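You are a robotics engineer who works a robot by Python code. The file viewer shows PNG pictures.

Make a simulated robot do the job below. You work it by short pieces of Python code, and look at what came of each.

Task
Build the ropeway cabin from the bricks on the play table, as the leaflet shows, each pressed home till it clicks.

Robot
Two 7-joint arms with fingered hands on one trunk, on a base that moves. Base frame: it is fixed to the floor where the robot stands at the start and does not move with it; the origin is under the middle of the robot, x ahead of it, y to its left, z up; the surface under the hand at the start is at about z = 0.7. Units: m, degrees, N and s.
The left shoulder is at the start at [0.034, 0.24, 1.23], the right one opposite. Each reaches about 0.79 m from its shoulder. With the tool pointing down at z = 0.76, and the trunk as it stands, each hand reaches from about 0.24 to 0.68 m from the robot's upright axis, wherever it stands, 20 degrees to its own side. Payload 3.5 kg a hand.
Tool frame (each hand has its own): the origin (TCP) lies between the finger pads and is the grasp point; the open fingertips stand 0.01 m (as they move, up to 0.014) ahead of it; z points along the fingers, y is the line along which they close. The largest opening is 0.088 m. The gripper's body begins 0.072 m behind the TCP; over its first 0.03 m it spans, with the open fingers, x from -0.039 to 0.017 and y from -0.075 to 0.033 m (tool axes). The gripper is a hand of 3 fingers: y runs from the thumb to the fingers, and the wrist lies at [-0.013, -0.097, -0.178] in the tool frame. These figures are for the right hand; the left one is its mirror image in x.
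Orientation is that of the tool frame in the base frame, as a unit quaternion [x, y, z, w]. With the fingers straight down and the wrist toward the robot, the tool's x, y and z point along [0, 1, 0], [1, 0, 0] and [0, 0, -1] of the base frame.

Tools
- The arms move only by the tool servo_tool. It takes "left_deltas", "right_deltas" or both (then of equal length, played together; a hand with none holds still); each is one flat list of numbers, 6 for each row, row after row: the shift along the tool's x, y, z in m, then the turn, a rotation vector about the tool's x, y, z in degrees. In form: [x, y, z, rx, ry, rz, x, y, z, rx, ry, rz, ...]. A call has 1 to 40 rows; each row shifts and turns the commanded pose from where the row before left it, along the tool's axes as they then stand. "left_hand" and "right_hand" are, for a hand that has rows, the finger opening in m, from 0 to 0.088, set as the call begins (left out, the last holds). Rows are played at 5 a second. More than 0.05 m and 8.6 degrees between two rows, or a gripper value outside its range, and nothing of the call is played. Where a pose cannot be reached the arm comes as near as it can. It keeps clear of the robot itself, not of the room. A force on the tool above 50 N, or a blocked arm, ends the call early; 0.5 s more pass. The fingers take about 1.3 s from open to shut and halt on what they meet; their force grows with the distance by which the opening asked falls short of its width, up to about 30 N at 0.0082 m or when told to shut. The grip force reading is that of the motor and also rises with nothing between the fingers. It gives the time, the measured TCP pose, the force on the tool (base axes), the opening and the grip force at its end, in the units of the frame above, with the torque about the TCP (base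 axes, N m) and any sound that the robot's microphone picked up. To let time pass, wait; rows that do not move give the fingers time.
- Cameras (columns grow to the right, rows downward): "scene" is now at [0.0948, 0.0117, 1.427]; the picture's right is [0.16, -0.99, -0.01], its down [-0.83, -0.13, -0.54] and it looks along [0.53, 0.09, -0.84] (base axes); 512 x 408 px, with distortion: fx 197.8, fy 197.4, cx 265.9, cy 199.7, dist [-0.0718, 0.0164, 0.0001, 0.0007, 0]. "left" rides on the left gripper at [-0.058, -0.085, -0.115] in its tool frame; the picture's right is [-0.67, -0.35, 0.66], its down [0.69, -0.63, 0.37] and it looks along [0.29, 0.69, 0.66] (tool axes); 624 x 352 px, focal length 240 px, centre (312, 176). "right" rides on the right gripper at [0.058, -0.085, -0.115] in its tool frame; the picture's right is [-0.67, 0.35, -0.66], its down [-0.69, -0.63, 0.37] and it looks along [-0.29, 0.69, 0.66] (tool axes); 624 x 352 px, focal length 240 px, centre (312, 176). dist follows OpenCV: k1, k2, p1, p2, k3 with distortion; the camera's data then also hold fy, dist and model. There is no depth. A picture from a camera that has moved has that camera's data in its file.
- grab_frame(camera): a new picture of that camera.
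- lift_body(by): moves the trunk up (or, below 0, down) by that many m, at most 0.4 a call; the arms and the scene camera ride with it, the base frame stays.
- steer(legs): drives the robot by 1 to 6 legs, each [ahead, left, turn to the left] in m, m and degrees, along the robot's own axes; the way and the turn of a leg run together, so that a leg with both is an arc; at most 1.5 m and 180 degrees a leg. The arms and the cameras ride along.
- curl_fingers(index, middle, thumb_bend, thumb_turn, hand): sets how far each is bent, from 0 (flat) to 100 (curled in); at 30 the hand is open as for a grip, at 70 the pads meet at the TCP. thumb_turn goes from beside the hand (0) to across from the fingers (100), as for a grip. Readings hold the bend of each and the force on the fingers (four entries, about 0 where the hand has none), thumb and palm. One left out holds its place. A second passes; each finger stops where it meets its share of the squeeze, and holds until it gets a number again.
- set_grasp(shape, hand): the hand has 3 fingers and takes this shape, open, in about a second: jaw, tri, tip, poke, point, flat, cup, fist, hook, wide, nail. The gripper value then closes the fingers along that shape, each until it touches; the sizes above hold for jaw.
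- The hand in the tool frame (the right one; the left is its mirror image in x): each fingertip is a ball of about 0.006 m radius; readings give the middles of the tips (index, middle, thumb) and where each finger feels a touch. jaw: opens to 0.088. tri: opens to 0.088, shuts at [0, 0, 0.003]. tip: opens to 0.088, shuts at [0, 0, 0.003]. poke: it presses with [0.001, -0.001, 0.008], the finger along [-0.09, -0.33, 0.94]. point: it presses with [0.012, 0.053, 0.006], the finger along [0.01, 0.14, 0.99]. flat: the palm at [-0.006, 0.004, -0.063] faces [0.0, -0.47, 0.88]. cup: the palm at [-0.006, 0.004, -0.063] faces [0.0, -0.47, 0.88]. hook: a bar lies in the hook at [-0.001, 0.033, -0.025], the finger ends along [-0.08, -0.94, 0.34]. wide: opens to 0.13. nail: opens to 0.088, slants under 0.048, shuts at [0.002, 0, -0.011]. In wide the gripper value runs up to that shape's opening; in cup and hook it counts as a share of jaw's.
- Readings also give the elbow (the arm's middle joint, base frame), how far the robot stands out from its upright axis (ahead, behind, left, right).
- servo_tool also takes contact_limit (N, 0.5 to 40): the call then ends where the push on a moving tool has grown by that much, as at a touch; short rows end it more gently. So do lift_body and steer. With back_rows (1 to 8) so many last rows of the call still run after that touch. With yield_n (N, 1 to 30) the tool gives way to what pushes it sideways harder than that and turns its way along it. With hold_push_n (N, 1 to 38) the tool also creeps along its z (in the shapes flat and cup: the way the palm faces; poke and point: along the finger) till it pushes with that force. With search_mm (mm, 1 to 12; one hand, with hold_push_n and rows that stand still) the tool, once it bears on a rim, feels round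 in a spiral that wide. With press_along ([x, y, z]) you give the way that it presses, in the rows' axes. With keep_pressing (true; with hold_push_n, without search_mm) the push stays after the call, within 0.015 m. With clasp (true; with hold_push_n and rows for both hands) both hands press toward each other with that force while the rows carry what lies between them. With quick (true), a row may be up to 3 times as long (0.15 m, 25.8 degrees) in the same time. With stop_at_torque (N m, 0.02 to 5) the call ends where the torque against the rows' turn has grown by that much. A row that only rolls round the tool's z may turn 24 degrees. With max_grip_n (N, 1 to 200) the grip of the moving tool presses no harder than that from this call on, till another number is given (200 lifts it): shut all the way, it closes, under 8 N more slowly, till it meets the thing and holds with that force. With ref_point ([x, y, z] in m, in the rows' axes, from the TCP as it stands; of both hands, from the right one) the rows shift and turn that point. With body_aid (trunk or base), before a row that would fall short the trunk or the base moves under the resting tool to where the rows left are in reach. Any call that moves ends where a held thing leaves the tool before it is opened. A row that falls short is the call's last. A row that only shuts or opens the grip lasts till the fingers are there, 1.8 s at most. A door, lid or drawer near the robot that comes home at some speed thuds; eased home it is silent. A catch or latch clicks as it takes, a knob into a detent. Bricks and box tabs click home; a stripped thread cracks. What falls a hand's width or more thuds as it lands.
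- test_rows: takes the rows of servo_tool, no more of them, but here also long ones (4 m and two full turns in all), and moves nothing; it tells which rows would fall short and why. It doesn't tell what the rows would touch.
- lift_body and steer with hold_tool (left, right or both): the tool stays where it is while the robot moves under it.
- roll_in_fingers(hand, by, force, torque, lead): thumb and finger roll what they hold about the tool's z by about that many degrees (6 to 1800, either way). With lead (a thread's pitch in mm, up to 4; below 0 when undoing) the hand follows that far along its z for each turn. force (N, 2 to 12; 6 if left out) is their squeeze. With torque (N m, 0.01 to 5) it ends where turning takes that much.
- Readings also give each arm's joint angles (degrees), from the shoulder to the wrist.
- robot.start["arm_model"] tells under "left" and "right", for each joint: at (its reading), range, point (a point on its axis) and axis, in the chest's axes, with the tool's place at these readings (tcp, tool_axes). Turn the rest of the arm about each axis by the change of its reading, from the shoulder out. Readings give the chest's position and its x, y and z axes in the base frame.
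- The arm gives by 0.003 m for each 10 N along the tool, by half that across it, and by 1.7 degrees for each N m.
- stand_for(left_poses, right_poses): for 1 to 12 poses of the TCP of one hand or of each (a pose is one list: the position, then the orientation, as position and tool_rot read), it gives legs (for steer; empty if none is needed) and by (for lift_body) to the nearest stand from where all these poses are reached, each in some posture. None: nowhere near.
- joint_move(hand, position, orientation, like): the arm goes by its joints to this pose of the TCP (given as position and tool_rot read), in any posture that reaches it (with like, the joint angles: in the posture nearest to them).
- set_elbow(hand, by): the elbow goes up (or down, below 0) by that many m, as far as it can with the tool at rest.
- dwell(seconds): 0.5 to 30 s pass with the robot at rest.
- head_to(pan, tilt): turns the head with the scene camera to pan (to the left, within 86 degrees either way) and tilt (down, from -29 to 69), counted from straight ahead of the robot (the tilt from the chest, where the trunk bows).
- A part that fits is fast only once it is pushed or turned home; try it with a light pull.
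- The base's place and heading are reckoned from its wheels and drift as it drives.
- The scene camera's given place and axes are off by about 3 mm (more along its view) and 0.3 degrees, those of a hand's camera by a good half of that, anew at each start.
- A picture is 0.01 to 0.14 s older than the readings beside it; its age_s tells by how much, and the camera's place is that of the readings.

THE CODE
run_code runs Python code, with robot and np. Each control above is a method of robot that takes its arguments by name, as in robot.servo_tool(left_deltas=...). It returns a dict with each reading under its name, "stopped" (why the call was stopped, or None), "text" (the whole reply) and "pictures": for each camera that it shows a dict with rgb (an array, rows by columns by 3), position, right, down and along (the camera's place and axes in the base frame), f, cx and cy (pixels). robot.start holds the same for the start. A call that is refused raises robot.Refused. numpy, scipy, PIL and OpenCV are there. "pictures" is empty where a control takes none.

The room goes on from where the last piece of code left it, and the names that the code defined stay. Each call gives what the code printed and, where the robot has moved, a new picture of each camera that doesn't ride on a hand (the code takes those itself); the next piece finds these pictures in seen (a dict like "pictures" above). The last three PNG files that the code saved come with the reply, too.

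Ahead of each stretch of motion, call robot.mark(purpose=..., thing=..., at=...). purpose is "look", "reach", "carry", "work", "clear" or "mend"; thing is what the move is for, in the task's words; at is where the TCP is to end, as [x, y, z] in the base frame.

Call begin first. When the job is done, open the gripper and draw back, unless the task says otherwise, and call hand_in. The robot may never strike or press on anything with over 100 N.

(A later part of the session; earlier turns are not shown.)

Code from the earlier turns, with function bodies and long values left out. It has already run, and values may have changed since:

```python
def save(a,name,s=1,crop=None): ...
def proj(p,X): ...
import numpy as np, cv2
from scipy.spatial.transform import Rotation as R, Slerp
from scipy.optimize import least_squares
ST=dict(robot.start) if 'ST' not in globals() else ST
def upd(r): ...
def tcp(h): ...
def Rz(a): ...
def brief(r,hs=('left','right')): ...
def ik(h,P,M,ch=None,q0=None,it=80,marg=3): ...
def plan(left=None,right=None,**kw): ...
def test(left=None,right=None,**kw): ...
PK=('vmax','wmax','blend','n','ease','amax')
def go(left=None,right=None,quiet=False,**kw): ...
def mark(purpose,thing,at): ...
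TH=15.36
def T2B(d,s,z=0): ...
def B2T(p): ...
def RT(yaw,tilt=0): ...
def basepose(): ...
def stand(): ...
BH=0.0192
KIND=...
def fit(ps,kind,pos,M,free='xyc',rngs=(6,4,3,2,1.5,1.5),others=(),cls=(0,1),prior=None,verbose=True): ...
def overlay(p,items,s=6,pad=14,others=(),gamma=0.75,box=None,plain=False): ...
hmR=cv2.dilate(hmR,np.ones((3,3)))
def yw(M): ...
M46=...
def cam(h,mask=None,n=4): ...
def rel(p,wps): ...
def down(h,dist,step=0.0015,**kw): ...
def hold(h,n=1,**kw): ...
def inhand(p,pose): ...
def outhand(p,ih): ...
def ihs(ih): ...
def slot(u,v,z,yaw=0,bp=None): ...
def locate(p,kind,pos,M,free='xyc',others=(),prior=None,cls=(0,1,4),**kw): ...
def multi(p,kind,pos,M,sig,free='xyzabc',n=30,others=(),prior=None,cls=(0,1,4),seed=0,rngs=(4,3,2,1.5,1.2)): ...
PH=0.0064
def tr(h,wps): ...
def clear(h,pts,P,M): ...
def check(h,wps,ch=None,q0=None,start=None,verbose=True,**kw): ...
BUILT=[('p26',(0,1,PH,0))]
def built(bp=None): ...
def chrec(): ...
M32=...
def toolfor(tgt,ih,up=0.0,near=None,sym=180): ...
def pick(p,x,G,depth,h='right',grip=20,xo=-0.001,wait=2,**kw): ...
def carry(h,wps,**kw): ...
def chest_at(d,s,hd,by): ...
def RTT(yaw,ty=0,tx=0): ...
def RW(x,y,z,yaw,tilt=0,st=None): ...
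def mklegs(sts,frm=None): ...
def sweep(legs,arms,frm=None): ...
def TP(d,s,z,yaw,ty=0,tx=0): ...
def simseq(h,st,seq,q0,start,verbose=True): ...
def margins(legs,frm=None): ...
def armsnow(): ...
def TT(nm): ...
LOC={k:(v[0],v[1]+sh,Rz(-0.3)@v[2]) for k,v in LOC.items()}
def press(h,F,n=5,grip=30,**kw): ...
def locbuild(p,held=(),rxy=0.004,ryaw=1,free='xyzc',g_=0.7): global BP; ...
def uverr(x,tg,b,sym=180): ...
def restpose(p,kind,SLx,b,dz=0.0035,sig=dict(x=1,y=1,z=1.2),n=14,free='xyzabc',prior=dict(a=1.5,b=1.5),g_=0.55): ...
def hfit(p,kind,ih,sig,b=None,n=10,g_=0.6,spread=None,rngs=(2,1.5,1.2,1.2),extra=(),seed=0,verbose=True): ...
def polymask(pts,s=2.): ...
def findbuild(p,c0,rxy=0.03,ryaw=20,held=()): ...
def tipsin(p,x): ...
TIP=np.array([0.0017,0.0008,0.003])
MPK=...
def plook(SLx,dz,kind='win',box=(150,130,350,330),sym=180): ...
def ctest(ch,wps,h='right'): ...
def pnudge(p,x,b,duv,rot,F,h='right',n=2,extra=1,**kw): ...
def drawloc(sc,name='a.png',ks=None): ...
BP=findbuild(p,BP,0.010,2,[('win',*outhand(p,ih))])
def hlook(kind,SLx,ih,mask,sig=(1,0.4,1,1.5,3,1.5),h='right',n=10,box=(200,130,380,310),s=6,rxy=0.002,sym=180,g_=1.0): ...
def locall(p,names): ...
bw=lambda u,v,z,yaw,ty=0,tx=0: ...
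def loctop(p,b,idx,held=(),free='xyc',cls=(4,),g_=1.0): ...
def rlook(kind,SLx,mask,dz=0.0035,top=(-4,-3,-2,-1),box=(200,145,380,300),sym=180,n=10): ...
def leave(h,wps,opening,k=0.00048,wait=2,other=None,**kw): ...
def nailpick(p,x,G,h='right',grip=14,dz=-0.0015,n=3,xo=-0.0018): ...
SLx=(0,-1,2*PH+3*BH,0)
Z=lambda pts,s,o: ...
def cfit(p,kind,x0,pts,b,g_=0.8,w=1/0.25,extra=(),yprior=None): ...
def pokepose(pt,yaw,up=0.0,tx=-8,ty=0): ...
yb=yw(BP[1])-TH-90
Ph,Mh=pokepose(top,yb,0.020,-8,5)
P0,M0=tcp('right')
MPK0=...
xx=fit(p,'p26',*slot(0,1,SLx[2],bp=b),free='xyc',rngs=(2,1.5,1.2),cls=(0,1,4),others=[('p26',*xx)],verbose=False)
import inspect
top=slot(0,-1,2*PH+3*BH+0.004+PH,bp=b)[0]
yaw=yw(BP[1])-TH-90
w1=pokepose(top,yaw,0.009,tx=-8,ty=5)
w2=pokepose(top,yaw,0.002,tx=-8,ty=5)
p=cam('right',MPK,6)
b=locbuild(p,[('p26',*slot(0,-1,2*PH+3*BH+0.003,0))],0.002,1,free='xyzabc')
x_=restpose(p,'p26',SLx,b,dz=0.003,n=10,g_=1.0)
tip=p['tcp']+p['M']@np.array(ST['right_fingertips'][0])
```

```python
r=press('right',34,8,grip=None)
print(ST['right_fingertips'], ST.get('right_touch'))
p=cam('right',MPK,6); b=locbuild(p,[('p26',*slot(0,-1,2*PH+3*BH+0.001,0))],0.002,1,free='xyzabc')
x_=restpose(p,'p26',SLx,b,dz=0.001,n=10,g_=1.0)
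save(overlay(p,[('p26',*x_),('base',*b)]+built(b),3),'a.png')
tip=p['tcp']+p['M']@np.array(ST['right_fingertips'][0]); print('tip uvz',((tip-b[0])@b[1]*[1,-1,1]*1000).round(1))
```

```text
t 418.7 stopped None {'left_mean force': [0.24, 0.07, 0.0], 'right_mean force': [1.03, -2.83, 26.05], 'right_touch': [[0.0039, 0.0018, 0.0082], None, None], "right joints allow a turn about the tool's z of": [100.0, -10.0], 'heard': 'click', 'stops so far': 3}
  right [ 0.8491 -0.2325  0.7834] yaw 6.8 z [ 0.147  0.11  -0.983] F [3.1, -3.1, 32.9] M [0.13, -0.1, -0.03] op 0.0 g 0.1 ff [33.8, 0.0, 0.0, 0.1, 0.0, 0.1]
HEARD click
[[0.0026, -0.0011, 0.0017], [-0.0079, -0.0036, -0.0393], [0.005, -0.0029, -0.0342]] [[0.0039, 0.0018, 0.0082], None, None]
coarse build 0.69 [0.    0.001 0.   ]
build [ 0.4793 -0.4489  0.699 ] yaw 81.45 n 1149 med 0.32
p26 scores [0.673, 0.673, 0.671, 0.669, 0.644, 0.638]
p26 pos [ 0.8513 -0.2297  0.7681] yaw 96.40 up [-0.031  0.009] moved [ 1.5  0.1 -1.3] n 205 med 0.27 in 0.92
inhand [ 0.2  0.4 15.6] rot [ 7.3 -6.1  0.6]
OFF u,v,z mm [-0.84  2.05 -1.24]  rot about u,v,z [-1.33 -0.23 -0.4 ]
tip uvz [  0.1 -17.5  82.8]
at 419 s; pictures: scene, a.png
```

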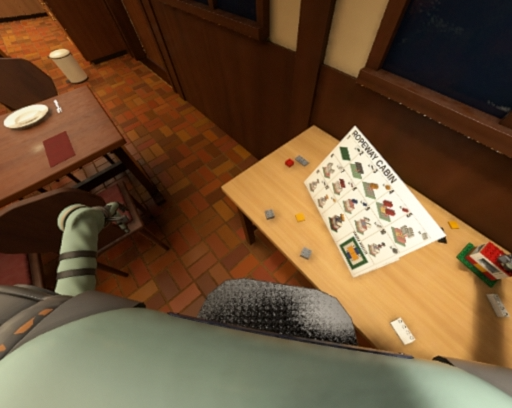

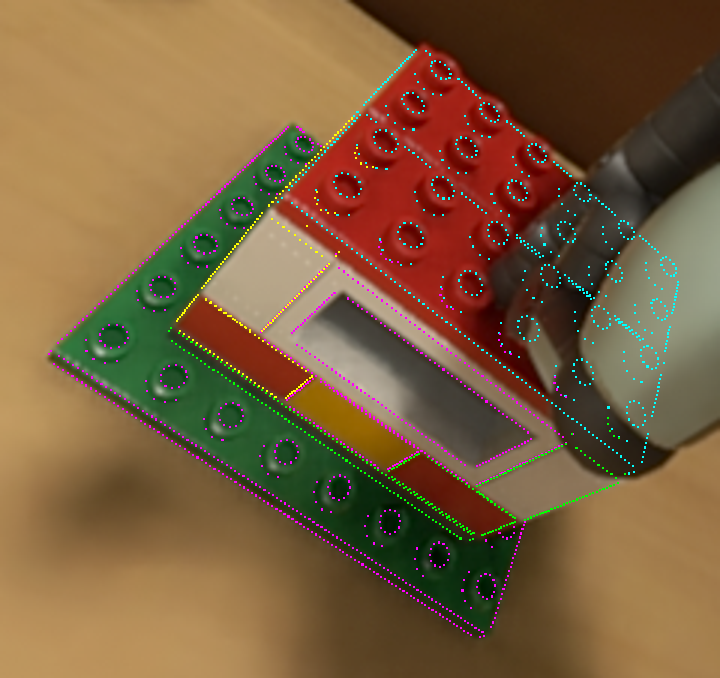

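```python
BUILT.append(('p26',SLx))
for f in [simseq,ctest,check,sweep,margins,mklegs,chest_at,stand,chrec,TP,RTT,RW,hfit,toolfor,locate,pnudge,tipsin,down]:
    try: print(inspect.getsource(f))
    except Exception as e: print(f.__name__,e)
print(KIND.keys(), LOC.keys())
print(stand())
```

```text
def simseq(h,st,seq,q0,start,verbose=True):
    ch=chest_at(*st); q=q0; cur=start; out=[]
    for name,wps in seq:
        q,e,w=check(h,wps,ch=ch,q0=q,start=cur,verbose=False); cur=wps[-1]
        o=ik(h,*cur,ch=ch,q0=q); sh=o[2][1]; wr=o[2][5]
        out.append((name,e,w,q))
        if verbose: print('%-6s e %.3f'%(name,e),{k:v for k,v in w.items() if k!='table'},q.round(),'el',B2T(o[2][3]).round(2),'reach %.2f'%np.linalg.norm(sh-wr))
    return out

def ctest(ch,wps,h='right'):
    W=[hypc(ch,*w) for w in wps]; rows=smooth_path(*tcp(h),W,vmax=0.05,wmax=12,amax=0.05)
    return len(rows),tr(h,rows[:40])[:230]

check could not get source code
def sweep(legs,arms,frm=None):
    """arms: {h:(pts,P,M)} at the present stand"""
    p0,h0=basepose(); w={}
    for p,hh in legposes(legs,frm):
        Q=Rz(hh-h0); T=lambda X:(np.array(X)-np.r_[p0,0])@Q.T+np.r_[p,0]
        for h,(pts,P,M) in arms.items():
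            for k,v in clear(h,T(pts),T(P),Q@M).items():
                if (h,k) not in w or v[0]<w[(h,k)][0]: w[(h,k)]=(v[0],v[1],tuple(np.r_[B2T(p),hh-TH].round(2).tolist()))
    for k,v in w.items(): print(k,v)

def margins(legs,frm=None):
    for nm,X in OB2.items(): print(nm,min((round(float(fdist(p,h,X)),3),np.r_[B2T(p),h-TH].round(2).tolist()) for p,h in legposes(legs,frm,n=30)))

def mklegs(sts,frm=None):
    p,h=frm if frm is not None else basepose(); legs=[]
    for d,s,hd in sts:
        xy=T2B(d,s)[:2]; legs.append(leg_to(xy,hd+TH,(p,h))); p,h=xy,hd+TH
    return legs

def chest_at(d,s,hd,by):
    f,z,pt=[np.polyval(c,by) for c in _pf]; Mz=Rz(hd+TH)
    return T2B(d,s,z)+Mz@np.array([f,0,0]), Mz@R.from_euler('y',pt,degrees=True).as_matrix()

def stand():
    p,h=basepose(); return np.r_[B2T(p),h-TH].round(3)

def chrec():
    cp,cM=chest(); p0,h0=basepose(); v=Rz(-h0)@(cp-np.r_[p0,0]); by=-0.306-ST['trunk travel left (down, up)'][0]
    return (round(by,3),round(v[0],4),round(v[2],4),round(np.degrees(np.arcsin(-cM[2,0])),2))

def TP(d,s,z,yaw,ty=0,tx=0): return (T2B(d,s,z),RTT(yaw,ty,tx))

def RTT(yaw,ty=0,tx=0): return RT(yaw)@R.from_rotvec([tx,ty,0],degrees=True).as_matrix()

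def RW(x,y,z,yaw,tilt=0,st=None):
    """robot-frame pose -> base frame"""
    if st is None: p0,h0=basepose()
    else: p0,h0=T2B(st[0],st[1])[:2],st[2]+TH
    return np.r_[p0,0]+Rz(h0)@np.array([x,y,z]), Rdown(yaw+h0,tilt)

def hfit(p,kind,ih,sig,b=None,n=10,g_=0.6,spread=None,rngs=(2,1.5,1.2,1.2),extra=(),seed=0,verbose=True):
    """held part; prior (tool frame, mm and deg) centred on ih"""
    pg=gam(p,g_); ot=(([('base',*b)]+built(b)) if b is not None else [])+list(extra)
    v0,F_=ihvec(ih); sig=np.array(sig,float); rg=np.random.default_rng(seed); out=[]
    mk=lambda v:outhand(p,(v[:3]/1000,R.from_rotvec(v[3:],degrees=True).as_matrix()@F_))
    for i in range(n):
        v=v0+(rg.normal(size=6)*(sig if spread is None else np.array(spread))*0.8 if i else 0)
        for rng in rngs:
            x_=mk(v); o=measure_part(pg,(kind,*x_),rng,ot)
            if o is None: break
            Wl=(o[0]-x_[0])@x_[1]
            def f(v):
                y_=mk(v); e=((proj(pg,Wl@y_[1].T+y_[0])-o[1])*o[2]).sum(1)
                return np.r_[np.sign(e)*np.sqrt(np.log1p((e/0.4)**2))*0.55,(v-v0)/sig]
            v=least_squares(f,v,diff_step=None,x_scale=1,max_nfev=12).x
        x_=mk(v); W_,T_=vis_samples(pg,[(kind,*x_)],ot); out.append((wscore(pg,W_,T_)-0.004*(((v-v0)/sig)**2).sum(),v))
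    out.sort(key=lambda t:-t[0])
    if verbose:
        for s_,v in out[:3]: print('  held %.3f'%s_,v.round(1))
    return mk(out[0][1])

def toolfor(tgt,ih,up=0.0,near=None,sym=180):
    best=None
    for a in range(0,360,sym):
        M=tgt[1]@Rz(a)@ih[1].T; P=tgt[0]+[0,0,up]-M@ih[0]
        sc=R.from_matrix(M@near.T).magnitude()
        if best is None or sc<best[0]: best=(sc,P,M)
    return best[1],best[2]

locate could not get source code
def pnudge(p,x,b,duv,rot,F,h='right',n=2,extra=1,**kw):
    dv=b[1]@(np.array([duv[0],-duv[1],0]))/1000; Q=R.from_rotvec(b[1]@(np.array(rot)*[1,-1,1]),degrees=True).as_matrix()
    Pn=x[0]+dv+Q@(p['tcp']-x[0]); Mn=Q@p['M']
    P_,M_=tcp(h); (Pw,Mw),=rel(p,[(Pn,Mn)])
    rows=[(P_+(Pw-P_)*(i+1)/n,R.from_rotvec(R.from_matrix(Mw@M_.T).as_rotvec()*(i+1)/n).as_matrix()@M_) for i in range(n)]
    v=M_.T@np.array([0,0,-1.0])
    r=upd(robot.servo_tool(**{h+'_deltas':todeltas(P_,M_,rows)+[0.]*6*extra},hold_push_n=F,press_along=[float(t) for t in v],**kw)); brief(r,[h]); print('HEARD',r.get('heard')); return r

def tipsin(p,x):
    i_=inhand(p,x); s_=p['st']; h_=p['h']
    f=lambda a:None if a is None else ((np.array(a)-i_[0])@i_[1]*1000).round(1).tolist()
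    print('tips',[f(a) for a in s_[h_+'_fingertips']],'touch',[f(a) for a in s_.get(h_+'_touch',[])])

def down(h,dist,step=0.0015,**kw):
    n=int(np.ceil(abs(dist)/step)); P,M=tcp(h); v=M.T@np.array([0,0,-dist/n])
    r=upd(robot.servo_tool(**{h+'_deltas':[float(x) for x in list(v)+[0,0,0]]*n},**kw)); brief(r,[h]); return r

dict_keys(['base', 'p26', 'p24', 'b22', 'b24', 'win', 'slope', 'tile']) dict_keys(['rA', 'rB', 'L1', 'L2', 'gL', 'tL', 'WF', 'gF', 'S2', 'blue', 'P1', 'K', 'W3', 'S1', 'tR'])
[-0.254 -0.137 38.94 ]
at 419 s; pictures: none, as the robot has not moved
```

```python
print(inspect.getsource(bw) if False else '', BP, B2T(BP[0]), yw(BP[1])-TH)
for k in ['blue','S1','S2','K','tR','gF','gL','tL']: print(k,LOC[k][0],B2T(LOC[k][1]).round(3),round(yw(LOC[k][2])-TH,1))
YB=yw(BP[1])-TH; cB=B2T(BP[0])
def BT(u,v,z,yaw,ty=0,tx=0):
    return (slot(u,v,z)[0],RTT(YB+yaw,ty,tx))
q0=np.array(ST['right_joint angles'])
ZR=3*PH+3*BH
def evalposes(st,poses,q0=q0):
    ch=chest_at(*st); out=[]
    for nm,(P,M) in poses:
        o=ik('right',P,M,ch=ch,q0=q0,it=150); sh=o[2][1]; wr=o[2][5]
        out.append((nm,o[1],np.linalg.norm(sh-wr),o[0]))
    return out
o=ik('right',*tcp('right'),q0=q0); print(o[0],o[1])
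poses=[('bl_pick',TP(0.562,-0.603,0.717,-21)),('bl_hov',TP(0.55,-0.58,0.80,0)),('bl_place',BT(0,0,ZR+0.016,0)),('bl_phov',BT(0,0,ZR+0.04,0)),('S2',TP(0.379,-0.537,0.717,46.8)),('S2p',BT(-2,0,ZR+0.016,-90))]
for st in [(-0.25,-0.31,34,-0.18),(-0.25,-0.31,34,-0.12),(-0.25,-0.36,36,-0.15),(-0.25,-0.31,40,-0.15),(-0.228,-0.31,34,-0.18),(-0.25,-0.25,39,-0.18),(-0.254,-0.137,39,-0.2)]:
    print(st)
    for r_ in evalposes(st,poses): print('   ',r_[0],np.round(r_[1],4),'reach %.3f'%r_[2],r_[3].round())
```

```text
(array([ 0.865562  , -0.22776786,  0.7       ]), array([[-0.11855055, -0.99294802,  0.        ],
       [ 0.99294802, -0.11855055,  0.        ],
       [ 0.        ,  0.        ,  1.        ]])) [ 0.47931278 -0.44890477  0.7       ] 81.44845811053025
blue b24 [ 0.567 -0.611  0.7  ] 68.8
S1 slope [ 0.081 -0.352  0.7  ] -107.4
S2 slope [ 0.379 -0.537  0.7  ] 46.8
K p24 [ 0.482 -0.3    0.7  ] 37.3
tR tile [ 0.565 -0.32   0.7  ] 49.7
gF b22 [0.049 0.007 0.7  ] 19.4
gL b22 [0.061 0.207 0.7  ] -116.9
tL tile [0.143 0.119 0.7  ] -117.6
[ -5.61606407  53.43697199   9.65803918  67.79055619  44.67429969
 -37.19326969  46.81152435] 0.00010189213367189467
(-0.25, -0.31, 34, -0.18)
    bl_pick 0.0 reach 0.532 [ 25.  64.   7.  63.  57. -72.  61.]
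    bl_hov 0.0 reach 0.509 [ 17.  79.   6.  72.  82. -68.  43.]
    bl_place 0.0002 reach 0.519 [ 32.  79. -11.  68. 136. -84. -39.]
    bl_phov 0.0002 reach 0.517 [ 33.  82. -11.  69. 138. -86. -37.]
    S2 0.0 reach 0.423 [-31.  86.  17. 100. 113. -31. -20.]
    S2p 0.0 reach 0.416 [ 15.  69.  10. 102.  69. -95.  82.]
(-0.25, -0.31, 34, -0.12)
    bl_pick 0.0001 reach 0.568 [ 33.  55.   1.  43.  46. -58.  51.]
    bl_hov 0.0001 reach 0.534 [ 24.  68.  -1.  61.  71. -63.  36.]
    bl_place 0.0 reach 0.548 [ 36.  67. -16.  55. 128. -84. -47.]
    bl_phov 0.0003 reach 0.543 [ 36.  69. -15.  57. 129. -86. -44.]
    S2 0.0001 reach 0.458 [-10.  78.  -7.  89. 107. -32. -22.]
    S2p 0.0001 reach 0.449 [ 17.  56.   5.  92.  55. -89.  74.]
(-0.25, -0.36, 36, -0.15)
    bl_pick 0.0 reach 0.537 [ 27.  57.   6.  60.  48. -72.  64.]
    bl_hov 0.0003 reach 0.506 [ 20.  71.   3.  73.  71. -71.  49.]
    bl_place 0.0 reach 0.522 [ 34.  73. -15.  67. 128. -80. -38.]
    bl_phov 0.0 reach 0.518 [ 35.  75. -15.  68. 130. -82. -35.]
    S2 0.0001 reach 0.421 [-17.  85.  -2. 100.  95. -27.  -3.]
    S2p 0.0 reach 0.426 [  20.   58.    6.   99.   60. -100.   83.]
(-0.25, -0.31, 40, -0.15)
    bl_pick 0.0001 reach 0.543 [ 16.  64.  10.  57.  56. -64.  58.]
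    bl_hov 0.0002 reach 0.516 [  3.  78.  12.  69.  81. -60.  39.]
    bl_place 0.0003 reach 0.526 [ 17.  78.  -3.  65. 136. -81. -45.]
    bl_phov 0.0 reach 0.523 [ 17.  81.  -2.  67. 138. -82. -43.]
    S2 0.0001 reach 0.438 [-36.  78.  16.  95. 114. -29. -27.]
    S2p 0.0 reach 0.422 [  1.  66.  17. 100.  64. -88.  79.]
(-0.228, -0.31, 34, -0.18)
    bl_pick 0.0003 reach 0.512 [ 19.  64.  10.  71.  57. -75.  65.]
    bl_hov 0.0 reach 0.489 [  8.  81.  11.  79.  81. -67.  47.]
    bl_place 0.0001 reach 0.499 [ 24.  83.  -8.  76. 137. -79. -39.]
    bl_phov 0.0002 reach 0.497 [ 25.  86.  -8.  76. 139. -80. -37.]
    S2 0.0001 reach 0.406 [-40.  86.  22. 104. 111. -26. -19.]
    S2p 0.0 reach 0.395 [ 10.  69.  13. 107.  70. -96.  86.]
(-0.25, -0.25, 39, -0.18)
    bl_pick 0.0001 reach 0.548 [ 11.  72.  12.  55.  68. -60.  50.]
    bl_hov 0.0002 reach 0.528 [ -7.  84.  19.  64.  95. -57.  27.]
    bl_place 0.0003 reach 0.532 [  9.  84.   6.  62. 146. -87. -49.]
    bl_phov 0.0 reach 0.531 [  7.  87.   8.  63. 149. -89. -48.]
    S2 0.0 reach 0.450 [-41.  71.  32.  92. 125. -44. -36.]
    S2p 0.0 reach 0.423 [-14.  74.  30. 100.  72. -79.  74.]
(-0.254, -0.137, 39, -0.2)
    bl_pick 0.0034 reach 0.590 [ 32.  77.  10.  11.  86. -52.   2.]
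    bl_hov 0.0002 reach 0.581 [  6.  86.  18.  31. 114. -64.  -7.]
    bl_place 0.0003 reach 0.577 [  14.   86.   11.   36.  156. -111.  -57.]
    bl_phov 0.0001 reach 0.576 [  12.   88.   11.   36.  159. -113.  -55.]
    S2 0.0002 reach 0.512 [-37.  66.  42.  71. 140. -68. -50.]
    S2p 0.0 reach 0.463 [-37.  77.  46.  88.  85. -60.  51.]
at 419 s; pictures: none, as the robot has not moved
```

```python
SB=(-0.252,-0.345,36.0)
legs=mklegs([SB]); print(legs); margins(legs)
P,M=tcp('right'); print(B2T(P))
wl=[(P+[0,0,0.02],M),TP(0.455,-0.44,0.825,-17)]
q,e,w=check('right',wl)
o=ik('right',*wl[-1],q0=q)
A=armsnow(); A['right']=(o[2],*wl[-1])
sweep(legs,A)
# sequence at SB
p0,h0=basepose(); p1=T2B(SB[0],SB[1])[:2]; Q=Rz(SB[2]+TH-h0)
Pa=(wl[-1][0]-np.r_[p0,0])@Q.T+np.r_[p1,0]; Ma=Q@wl[-1][1]; print(B2T(Pa),yw(Ma)-TH)
for by in (-0.13,-0.15,-0.17):
    print(by)
    st=(*SB,by); qq=ik('right',Pa,Ma,ch=chest_at(*st),q0=q)[0]
    seq=[('hov',[TP(0.55,-0.61,0.765,-21)]),('pick',[TP(0.565,-0.61,0.717,-21)]),('up',[TP(0.555,-0.60,0.76,-18),TP(0.52,-0.56,0.82,20),BT(0,0,ZR+0.04,0)]),('place',[BT(0,0,ZR+0.016,0)]),('S2h',[BT(0,0,ZR+0.05,0),TP(0.40,-0.54,0.82,55),TP(0.379,-0.537,0.76,46.8)]),('S2',[TP(0.379,-0.537,0.717,46.8)]),('S2u',[TP(0.379,-0.537,0.79,40),BT(-2,0,ZR+0.045,-90)]),('S2p',[BT(-2,0,ZR+0.016,-90)])]
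    simseq('right',st,seq,qq,(Pa,Ma))
```

```text
[[-0.12496511186346083, -0.16622603102768027, -2.9399999999999977]]
seat (0.617, [-0.25, -0.14, 38.84])
cleg (0.655, [-0.25, -0.14, 38.84])
tleg (0.375, [-0.25, -0.14, 38.84])
tleg2 (0.338, [-0.25, -0.14, 38.84])
tleg3 (0.403, [-0.25, -0.14, 38.84])
str1 (0.482, [-0.25, -0.14, 38.84])
str2 (0.599, [-0.25, -0.14, 38.84])
tlegR (0.329, [-0.25, -0.34, 36.0])
tlegR2 (0.366, [-0.25, -0.34, 36.0])
[ 0.46218533 -0.44910738  0.7834    ]
check right ikerr 0.0002 {'leaf': (0.168, 'cam'), 'table': (0.146, 'wr'), 'sill': (0.121, 'wr'), 'wall': (0.128, 'palm')} q [ -2.  57.  12.  75.  50. -66.  63.] elbow [ 0.083 -0.496  1.044]
('left', 'leaf') (0.521, 'cam', (-0.25, -0.34, 36.0))
('left', 'table') (0.339, 'cam', (-0.25, -0.34, 36.0))
('left', 'sill') (0.83, 'cam', (-0.25, -0.34, 36.0))
('left', 'wall') (0.895, 'cam', (-0.25, -0.34, 36.0))
('right', 'leaf') (0.182, 'cam', (-0.25, -0.15, 38.7))
('right', 'table') (0.19, 'wr', (-0.25, -0.15, 38.7))
('right', 'sill') (0.122, 'wr', (-0.25, -0.15, 38.7))
('right', 'wall') (0.129, 'palm', (-0.25, -0.15, 38.7))
[ 0.44047106 -0.68389116  0.825     ] 70.06
-0.13
hov    e 0.000 {'leaf': (0.338, 'up'), 'sill': (0.075, 'fore'), 'wall': (0.033, 'palm')} [ 23.  63.   2.  64.  55. -73.  66.] el [ 0.18 -0.65  0.96] reach 0.53
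pick   e 0.000 {'leaf': (0.32, 'up'), 'sill': (0.078, 'fore'), 'wall': (0.018, 'palm')} [ 30.  58.  -3.  49.  49. -62.  59.] el [ 0.19 -0.62  0.95] reach 0.56
up     e 0.000 {'leaf': (0.308, 'palm'), 'sill': (0.032, 'fore'), 'wall': (0.02, 'palm')} [ 33.  62.   2.  63. 118. -95. -33.] el [ 0.2  -0.62  0.97] reach 0.53
place  e 0.000 {'leaf': (0.309, 'palm'), 'sill': (0.033, 'fore'), 'wall': (0.096, 'wr')} [ 33.  60.   2.  60. 115. -93. -36.] el [ 0.2  -0.62  0.96] reach 0.54
S2h    e 0.000 {'leaf': (0.307, 'palm'), 'sill': (0.037, 'fore'), 'wall': (0.096, 'wr')} [-12.  59.  21. 100.  92. -64.  -2.] el [ 0.06 -0.74  0.95] reach 0.42
S2     e 0.000 {'leaf': (0.325, 'cam'), 'sill': (0.2, 'fore'), 'wall': (0.209, 'palm')} [ -9.  55.  17.  95.  88. -61.  -8.] el [ 0.06 -0.73  0.93] reach 0.44
S2u    e 0.000 {'leaf': (0.21, 'cam'), 'sill': (0.106, 'wr'), 'wall': (0.108, 'palm')} [ 18.  64.   2.  97.  63. -94.  84.] el [ 0.16 -0.67  0.96] reach 0.43
S2p    e 0.000 {'leaf': (0.211, 'cam'), 'sill': (0.109, 'wr'), 'wall': (0.108, 'palm')} [ 18.  62.  -0.  95.  58. -90.  83.] el [ 0.16 -0.66  0.95] reach 0.44
-0.15
hov    e 0.000 {'leaf': (0.333, 'up'), 'sill': (0.075, 'fore'), 'wall': (0.033, 'palm')} [ 21.  68.   2.  68.  60. -75.  69.] el [ 0.18 -0.67  0.95] reach 0.52
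pick   e 0.000 {'leaf': (0.321, 'up'), 'sill': (0.078, 'fore'), 'wall': (0.018, 'palm')} [ 27.  63.  -2.  56.  54. -66.  63.] el [ 0.19 -0.64  0.94] reach 0.55
up     e 0.000 {'leaf': (0.308, 'palm'), 'sill': (0.032, 'fore'), 'wall': (0.02, 'palm')} [ 32.  66.   3.  67. 121. -96. -30.] el [ 0.21 -0.63  0.96] reach 0.52
place  e 0.000 {'leaf': (0.309, 'palm'), 'sill': (0.033, 'fore'), 'wall': (0.096, 'wr')} [ 32.  64.   3.  65. 119. -94. -33.] el [ 0.2  -0.63  0.95] reach 0.53
S2h    e 0.000 {'leaf': (0.307, 'palm'), 'sill': (0.037, 'fore'), 'wall': (0.096, 'wr')} [-14.  61.  25. 103.  94. -65.  -0.] el [ 0.07 -0.75  0.94] reach 0.41
S2     e 0.000 {'leaf': (0.325, 'cam'), 'sill': (0.2, 'fore'), 'wall': (0.209, 'palm')} [-11.  57.  21.  99.  90. -62.  -5.] el [ 0.06 -0.73  0.92] reach 0.43
S2u    e 0.000 {'leaf': (0.21, 'cam'), 'sill': (0.106, 'wr'), 'wall': (0.108, 'palm')} [ 18.  72.   1. 100.  69. -93.  88.] el [ 0.17 -0.68  0.97] reach 0.42
S2p    e 0.000 {'leaf': (0.211, 'cam'), 'sill': (0.109, 'wr'), 'wall': (0.108, 'palm')} [ 17.  69.  -1.  98.  64. -90.  87.] el [ 0.17 -0.68  0.96] reach 0.43
-0.17
hov    e 0.000 {'leaf': (0.325, 'up'), 'sill': (0.075, 'fore'), 'wall': (0.033, 'palm')} [ 19.  73.   3.  72.  65. -76.  72.] el [ 0.18 -0.68  0.95] reach 0.51
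pick   e 0.000 {'leaf': (0.317, 'up'), 'sill': (0.078, 'fore'), 'wall': (0.018, 'palm')} [ 25.  67.  -2.  62.  59. -68.  67.] el [ 0.19 -0.65  0.93] reach 0.53
up     e 0.000 {'leaf': (0.308, 'palm'), 'sill': (0.032, 'fore'), 'wall': (0.02, 'palm')} [ 32.  70.   4.  70. 124. -96. -27.] el [ 0.21 -0.64  0.95] reach 0.51
place  e 0.000 {'leaf': (0.309, 'palm'), 'sill': (0.033, 'fore'), 'wall': (0.096, 'wr')} [ 31.  68.   4.  69. 122. -94. -30.] el [ 0.21 -0.64  0.94] reach 0.52
S2h    e 0.000 {'leaf': (0.307, 'palm'), 'sill': (0.037, 'fore'), 'wall': (0.096, 'wr')} [-16.  63.  30. 106.  97. -67.   2.] el [ 0.07 -0.75  0.93] reach 0.40
S2     e 0.000 {'leaf': (0.325, 'cam'), 'sill': (0.2, 'fore'), 'wall': (0.209, 'palm')} [-13.  59.  25. 102.  93. -64.  -3.] el [ 0.06 -0.74  0.91] reach 0.41
S2u    e 0.000 {'leaf': (0.21, 'cam'), 'sill': (0.106, 'wr'), 'wall': (0.108, 'palm')} [ 16.  82.  -0. 102.  74. -89.  92.] el [ 0.18 -0.69  0.99] reach 0.41
S2p    e 0.000 {'leaf': (0.211, 'cam'), 'sill': (0.109, 'wr'), 'wall': (0.108, 'palm')} [ 16.  78.  -3. 101.  70. -87.  91.] el [ 0.18 -0.69  0.98] reach 0.42
at 419 s; pictures: none, as the robot has not moved
```

```python
mark('clear','near red 2x6 roof plate',[float(t) for t in wl[-1][0]])
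leave('right',wl,None,wait=1,vmax=0.025,amax=0.012,blend=0.012)
p=cam('right',MPK,6); b=locbuild(p,[],0.002,1,free='xyzabc')
save(overlay(p,[('base',*b)]+built(b),3),'a.png')
print(chrec())
```

```text
t 420.3 stopped None {"right joints allow a turn about the tool's z of": [90.0, -80.0], 'stops so far': 3}
  right [ 0.8415 -0.2245  0.8235] yaw -1.5 z [-0.02  -0.011 -1.   ] F [-0.2, 0.3, -0.2] M [0.0, -0.03, 0.0] op 0.0 g 0.0 ff [0.1, 0.1, 0.0, 0.0, 0.0, 0.1]
   err mm [ 1.7  1.1 -1.5] n 6 [-3.4, 58.0, 11.4, 76.6, 52.1, -67.9, 64.3]
coarse build 0.67 [0. 0. 0.]
build [ 0.4785 -0.4486  0.6993] yaw 81.49 n 1952 med 0.39
(-0.026, np.float64(-0.003), np.float64(1.2036), np.float64(4.76))
at 420 s; pictures: scene, a.png
```

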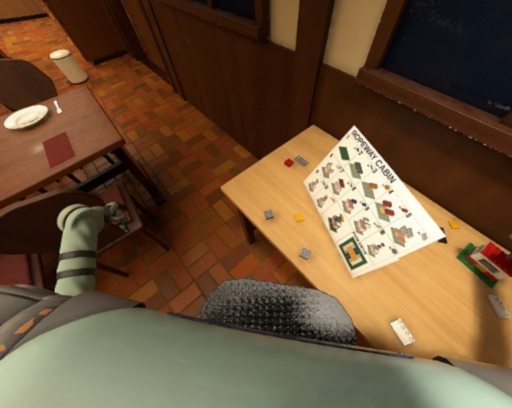

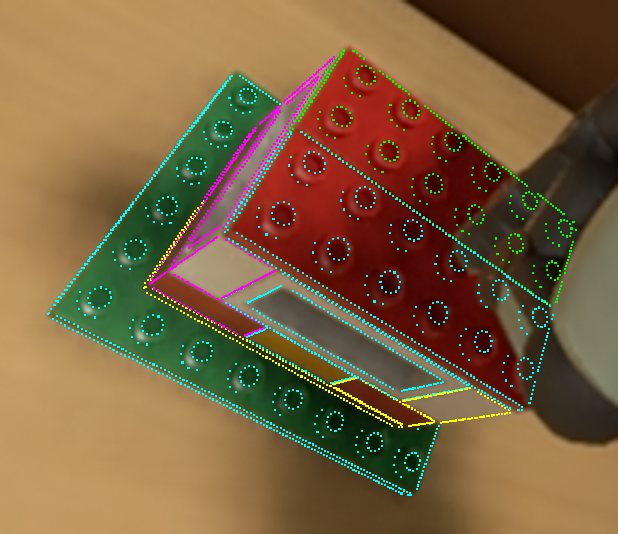

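```python
mark('reach','blue 2x4 brick',[float(t) for t in T2B(0.562,-0.605,0.717)])
r=upd(robot.set_grasp(shape='jaw',hand='right')); brief(r,['right'])
legs=mklegs([SB]); r=upd(robot.steer(legs=legs)); brief(r); print(stand(),chrec())
assert r['stopped'] is None
r=upd(robot.lift_body(by=-0.125,hold_tool='both')); brief(r); print(stand(),chrec(),B2T(tcp('right')[0]),ST['right_joint angles'])
p=cam('right',None,4); save(p['rgb'],'a.png',2)
```

```text
t 421.2 stopped None {'stops so far': 3}
  right [ 0.8416 -0.2248  0.8232] yaw -1.5 z [-0.02  -0.011 -1.   ] F [0.1, -0.7, 0.1] M [0.01, -0.03, 0.0] op 0.0827 g 0.0 ff [0.0, 0.1, 0.0, 0.0, 0.0, 0.0]
t 423.4 stopped None {'stops so far': 3}
  left [-0.1011  0.2647  0.8003] yaw 85.9 z [-0.006  0.    -1.   ] F [0.5, -0.7, 0.1] M [-0.01, 0.04, -0.01] op 0.0764 g 0.0 ff [0.0, 0.1, 0.0, 0.0, 0.1, 0.1]
  right [ 0.8902 -0.4776  0.8216] yaw -4.6 z [-0.024 -0.009 -1.   ] F [0.5, -0.3, -0.5] M [-0.01, -0.01, 0.0] op 0.0856 g 0.1 ff [0.0, 0.0, 0.1, 0.0, 0.0, 0.0]
[-0.25 -0.35 35.84] (-0.026, np.float64(-0.0076), np.float64(1.2041), np.float64(4.74))
t 425.9 stopped None {'stops so far': 3}
  left [-0.102   0.2649  0.8008] yaw 86.0 z [-0.004  0.    -1.   ] F [-0.2, -0.2, 0.3] M [0.0, 0.02, -0.01] op 0.0764 g 0.1 ff [0.0, 0.0, 0.0, 0.0, 0.1, 0.0]
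  right [ 0.8907 -0.4766  0.8249] yaw -4.6 z [-0.022 -0.009 -1.   ] F [0.5, -0.6, 0.2] M [0.0, 0.03, -0.02] op 0.0856 g 0.1 ff [0.0, 0.1, 0.0, 0.1, 0.0, 0.1]
[-0.25 -0.35 35.84] (-0.151, np.float64(0.0392), np.float64(1.0717), np.float64(13.6)) [ 0.43764147 -0.69550739  0.8249    ] [-18.3, 69.3, 36.1, 95.4, 72.5, -83.0, 71.3]
at 426 s; pictures: scene, a.png
```

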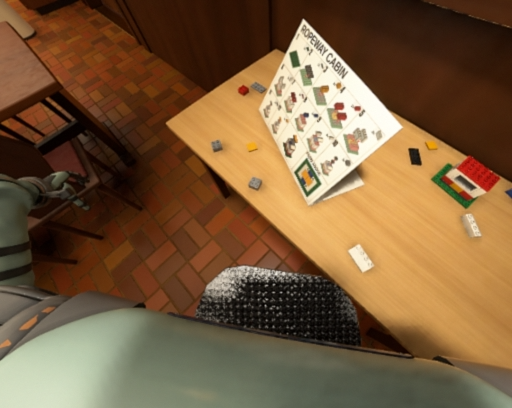

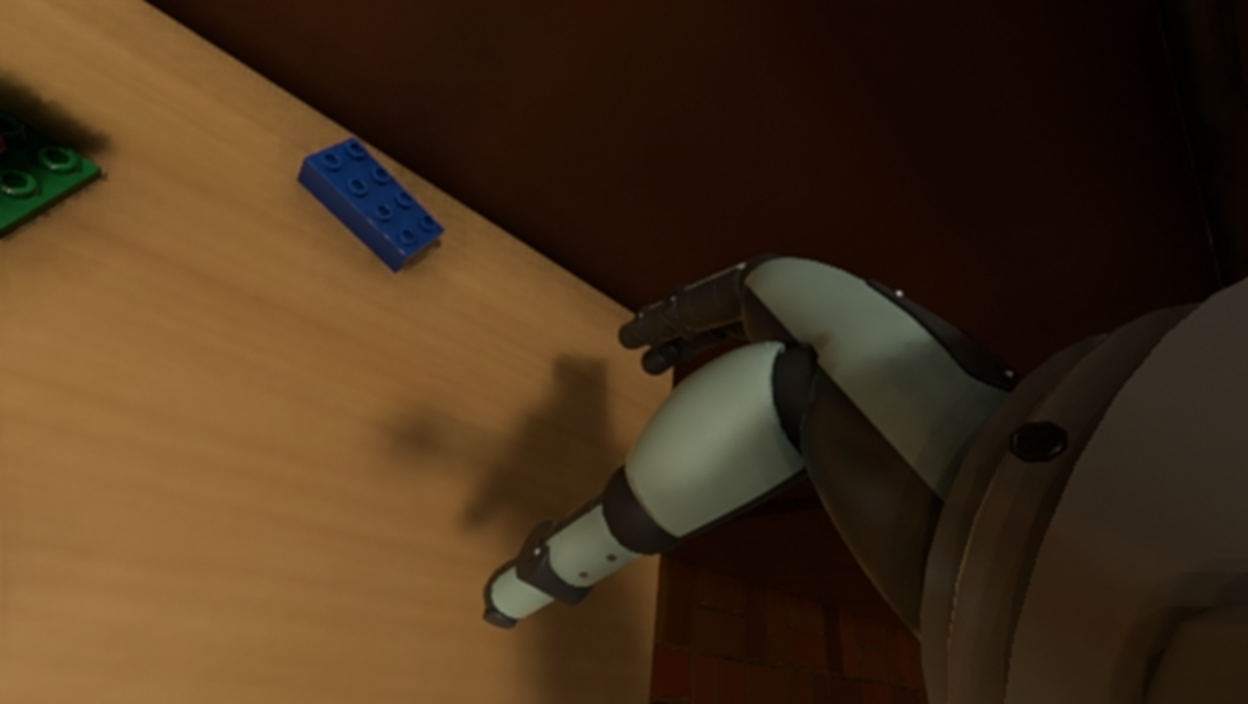

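```python
p['mask']=hmR
x=locate(p,*LOC['blue'],rxy=0.014); print(B2T(x[0]),yw(x[1])-TH)
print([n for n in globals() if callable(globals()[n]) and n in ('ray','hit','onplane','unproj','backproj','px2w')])
def onz(p,uv,z):
    f=lambda v:proj(p,np.array([[v[0],v[1],z]]))[0]-uv
    s=least_squares(f,x[0][:2]); return B2T(np.r_[s.x,z])
for uv in [(150/2,2/2),(400/2,160/2),(632/2,308/2),(660/2,600/2),(101/2,172/2)]: print(uv,onz(p,np.array(uv),0.70).round(4))
save(overlay(p,[('b24',*x)],6),'a.png')
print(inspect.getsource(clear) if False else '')
```

```text
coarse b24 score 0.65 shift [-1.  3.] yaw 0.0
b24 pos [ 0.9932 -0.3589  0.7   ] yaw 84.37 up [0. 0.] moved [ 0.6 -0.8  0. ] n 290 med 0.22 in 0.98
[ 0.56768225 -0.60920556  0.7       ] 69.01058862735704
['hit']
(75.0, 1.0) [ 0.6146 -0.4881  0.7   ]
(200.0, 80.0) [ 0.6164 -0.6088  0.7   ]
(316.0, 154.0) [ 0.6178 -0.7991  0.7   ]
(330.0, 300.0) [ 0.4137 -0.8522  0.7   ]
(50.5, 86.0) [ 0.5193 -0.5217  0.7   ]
at 426 s; pictures: a.png
```

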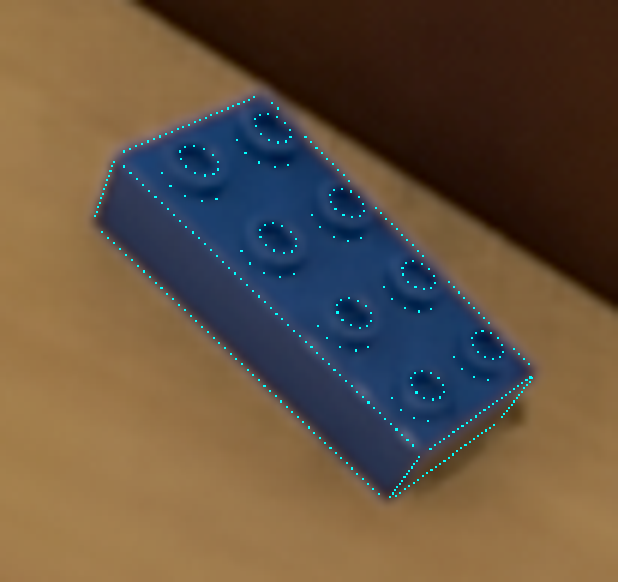

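```python
LOC['blue']=('b24',*x)
G=RTT(yw(x[1])-TH-90)
wps=rel(p,[(T2B(0.52,-0.635,0.795),G),(x[0]+[0,0,0.055]-G@np.array([0,0.010,0]),G)])
carry('right',wps,right_hand=0.045,vmax=0.035,amax=0.015,blend=0.03)
p=cam('right',M46,6); x=locate(p,'b24',*x,rxy=0.004); print(B2T(x[0]),yw(x[1])-TH)
save(overlay(p,[('b24',*x)],5),'a.png'); save(p['rgb'],'b.png',2)
```

```text
check right ikerr 0.0001 {'leaf': (0.333, 'up'), 'table': (0.119, 'wr'), 'sill': (0.075, 'fore'), 'wall': (0.024, 'palm')} q [ 27.  66.  -1.  63.  58. -73.  68.] elbow [ 0.187 -0.655  0.948]
t 428.3 stopped None {"right joints allow a turn about the tool's z of": [60.0, -60.0], 'stops so far': 3}
  right [ 0.9835 -0.3586  0.7507] yaw -5.8 z [ 0.     0.003 -1.   ] F [-0.1, -0.1, 0.0] M [0.0, -0.02, 0.0] op 0.0448 g 0.1 ff [0.0, 0.1, 0.1, 0.1, 0.0, 0.0]
   err mm [-0.9 -0.9 -3.6] deg [ 0.13 -0.04 -0.16] q [25.8, 65.0, 0.5, 63.6, 56.9, -73.5, 67.6] n 7
coarse b24 score 0.52 shift [-1.  0.] yaw 0.0
b24 pos [ 0.9924 -0.3594  0.7   ] yaw 83.97 up [0. 0.] moved [ 0.2 -0.5  0. ] n 232 med 0.24 in 0.97
[ 0.5667708  -0.60943257  0.7       ] 68.61241663123876
at 428 s; pictures: scene, a.png, b.png
```

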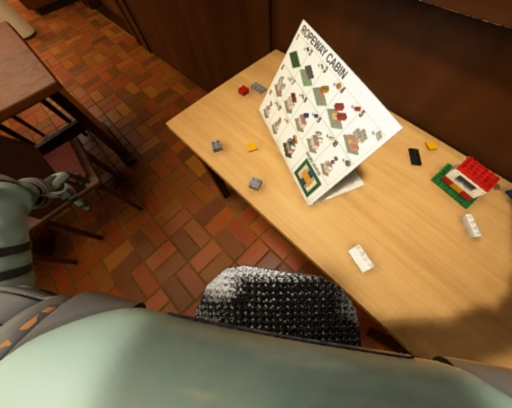

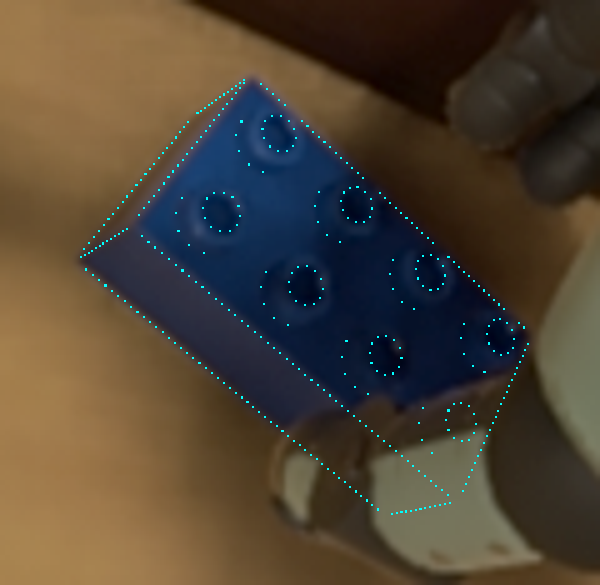

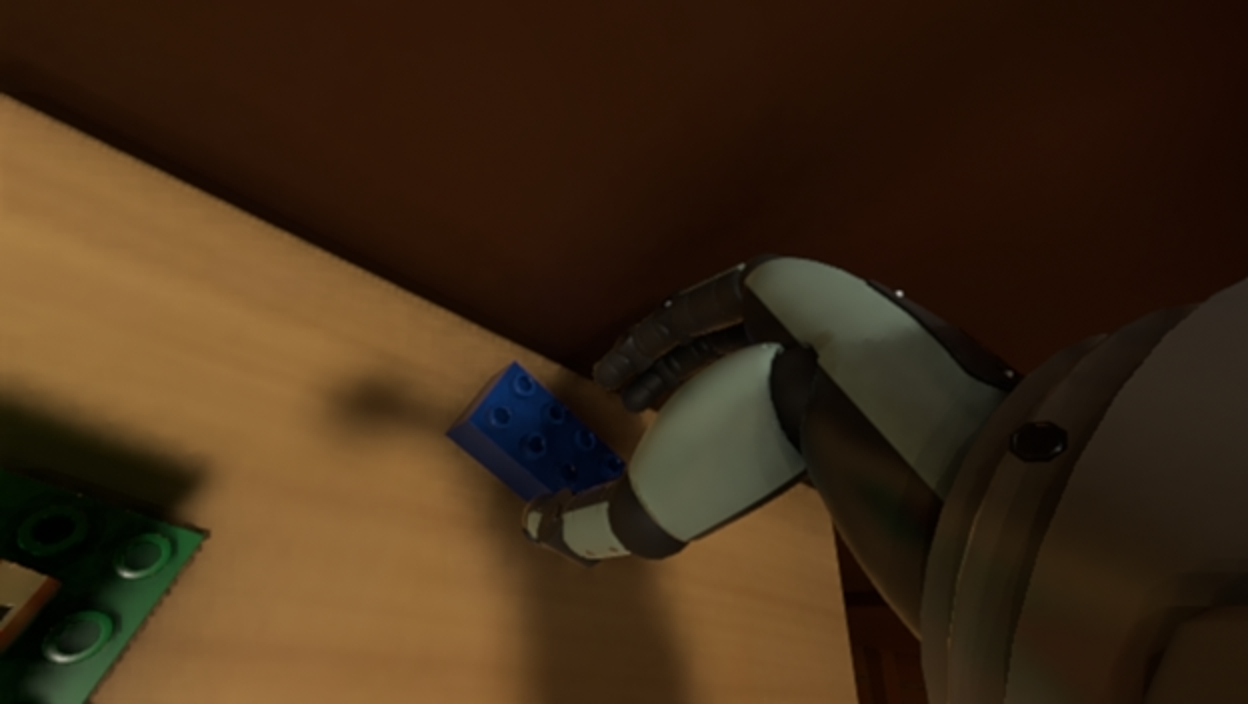

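```python
G=RTT(yw(x[1])-TH-90)
pick(p,x,G,0.0165,grip=18)
p=cam('right',M32,6); 
ih0=inhand(p,x); print(ihs(ih0))
xh=hfit(p,'b24',ih0,(1.5,1,1,2,3,3),n=10,g_=0.7); ih=inhand(p,xh); print(B2T(xh[0]),xh[1][:,2]); tipsin(p,xh)
save(overlay(p,[('b24',*xh)],5),'a.png')
```

```text
t 429.4 stopped None {"right joints allow a turn about the tool's z of": [50.0, -50.0], 'stops so far': 3}
  right [ 0.9936 -0.3586  0.7172] yaw -5.8 z [-0.003  0.003 -1.   ] F [-0.6, 0.0, -0.6] M [-0.02, 0.04, 0.02] op 0.0448 g 0.0 ff [0.1, 0.0, 0.1, 0.0, 0.0, 0.0]
   err mm [1.8 0.7 0. ] deg [0.1  0.15 0.18] q [29.3, 61.9, -2.1, 55.7, 53.3, -67.0, 63.2] n 4
t 431.1 stopped None {'left_mean force': [-0.01, -0.07, 0.23], 'right_mean force': [-0.06, -0.06, 0.05], 'right_touch': [[0.0049, 0.0145, 0.0034], [-0.0096, 0.0152, 0.0044], [-0.0008, -0.0168, 0.0033]], "right joints allow a turn about the tool's z of": [50.0, -50.0], 'stops so far': 3}
  right [ 0.9936 -0.3588  0.7175] yaw -5.8 z [ 0.     0.003 -1.   ] F [0.1, -0.3, 0.0] M [0.01, 0.0, 0.02] op 0.0231 g 18.2 ff [11.3, 6.2, 0.0, 0.0, 17.4, 0.0]
inhand [-1.3  0.6 19.2] rot [-0.1 -0.1  0.3]
  held 0.618 [-2.1 -1.3 19.3  2.4  1.  -0.7]
  held 0.617 [-2.1 -1.3 19.3  2.4  1.  -0.7]
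  held 0.543 [-2.2 -1.3 18.9  2.1 -2.8  1.1]
[ 0.56480091 -0.60947866  0.69990138] [ 0.0410407  -0.02379124  0.99887419]
tips [[6.9, -18.3, 16.0], [-8.2, -18.8, 15.7], [1.8, 20.6, 15.3]] touch [[7.1, -15.2, 16.5], [-7.4, -15.7, 15.7], [1.8, 16.2, 15.4]]
at 431 s; pictures: scene, a.png
```

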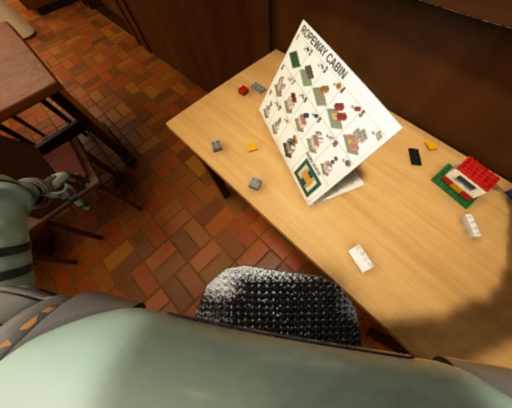

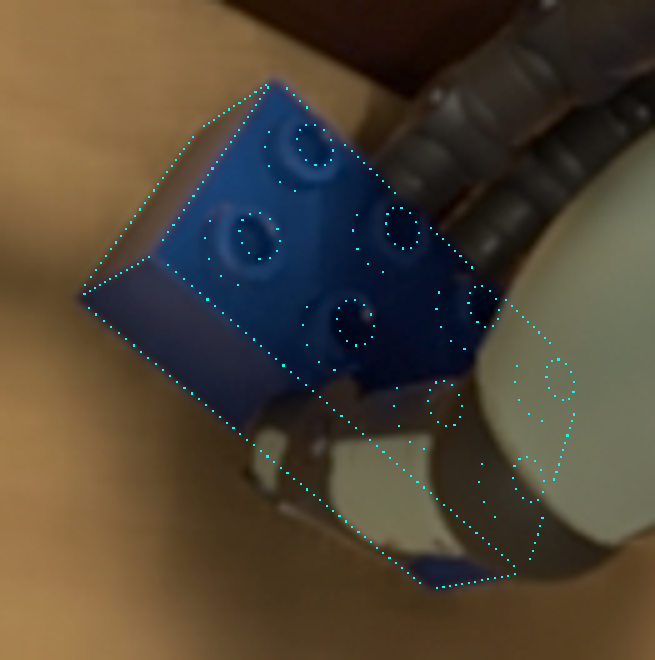

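```python
SLx=(0,0,ZR,90)
tg=slot(*SLx)
Pg,Mg=toolfor(tg,ih,0.014,RTT(YB),180); print(B2T(Pg),yw(Mg)-TH-90,Mg[:,2])
P,M=tcp('right')
wps=[(P+[0,0,0.012],M),TP(0.555,-0.603,0.765,-12),TP(0.52,-0.56,0.822,30),(Pg+[0,0,0.014],Mg),(Pg,Mg)]
mark('carry','blue 2x4 brick',[float(t) for t in Pg-[0,0,0.014]])
carry('right',wps,vmax=0.035,amax=0.012,blend=0.02,wmax=8)
p=cam('right',M32,6); b=findbuild(p,BP,0.008,2,held=[('b24',*outhand(p,ih))])
p,xh,b,ih=hlook('b24',SLx,ih,M32,sig=(1,0.4,1,1.5,3,1.5),box=(170,120,400,330),s=5,g_=0.7)
```

```text
[ 0.4761496  -0.44776801  0.81014223] -279.2670389658149 [ 0.01313955  0.04321145 -0.99897954]
check right ikerr 0.0002 {'leaf': (0.305, 'palm'), 'table': (0.092, 'wr'), 'sill': (0.04, 'fore'), 'wall': (0.016, 'palm')} q [ 31.  64.   5.  68. 119. -93. -31.] elbow [ 0.198 -0.64   0.949]
t 434.6 stopped None {'right_touch': [[0.0061, 0.0134, 0.0043], [-0.0087, 0.0141, 0.0039], [0.0006, -0.0166, 0.0038]], "right joints allow a turn about the tool's z of": [140.0, -50.0], 'stops so far': 3}
  right [ 0.8607 -0.2259  0.8112] yaw 96.1 z [ 0.008  0.04  -0.999] F [-0.2, -0.6, 0.8] M [0.03, 0.01, 0.05] op 0.0224 g 17.9 ff [11.6, 5.6, 0.0, 0.0, 17.1, 0.0]
   err mm [-1.5  1.6  1.1] deg [-0.16  0.3  -0.03] q [30.6, 64.4, 5.2, 69.0, 119.2, -93.2, -30.4] n 16
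[[ 0.704  0.002 -0.006  0.   ]
 [ 0.616  0.002 -0.008  0.   ]
 [ 0.616  0.002 -0.006  2.   ]
 [ 0.593  0.002 -0.006 -2.   ]]
coarse build 0.50 [0.002 0.    0.   ]
build [ 0.4797 -0.4487  0.6999] yaw 81.58 n 1821 med 0.57
  held 0.642 [-1.3 -1.3 19.8  1.   0.9  0. ]
  held 0.641 [-1.3 -1.3 19.8  1.   0.9 -0. ]
  held 0.641 [-1.3 -1.3 19.8  1.   0.9  0. ]
OFF u,v,z mm [-0.25 -2.51 14.71]  rot about u,v,z [ 0.07  1.28 -0.87]
at 435 s; pictures: scene, a.png
```

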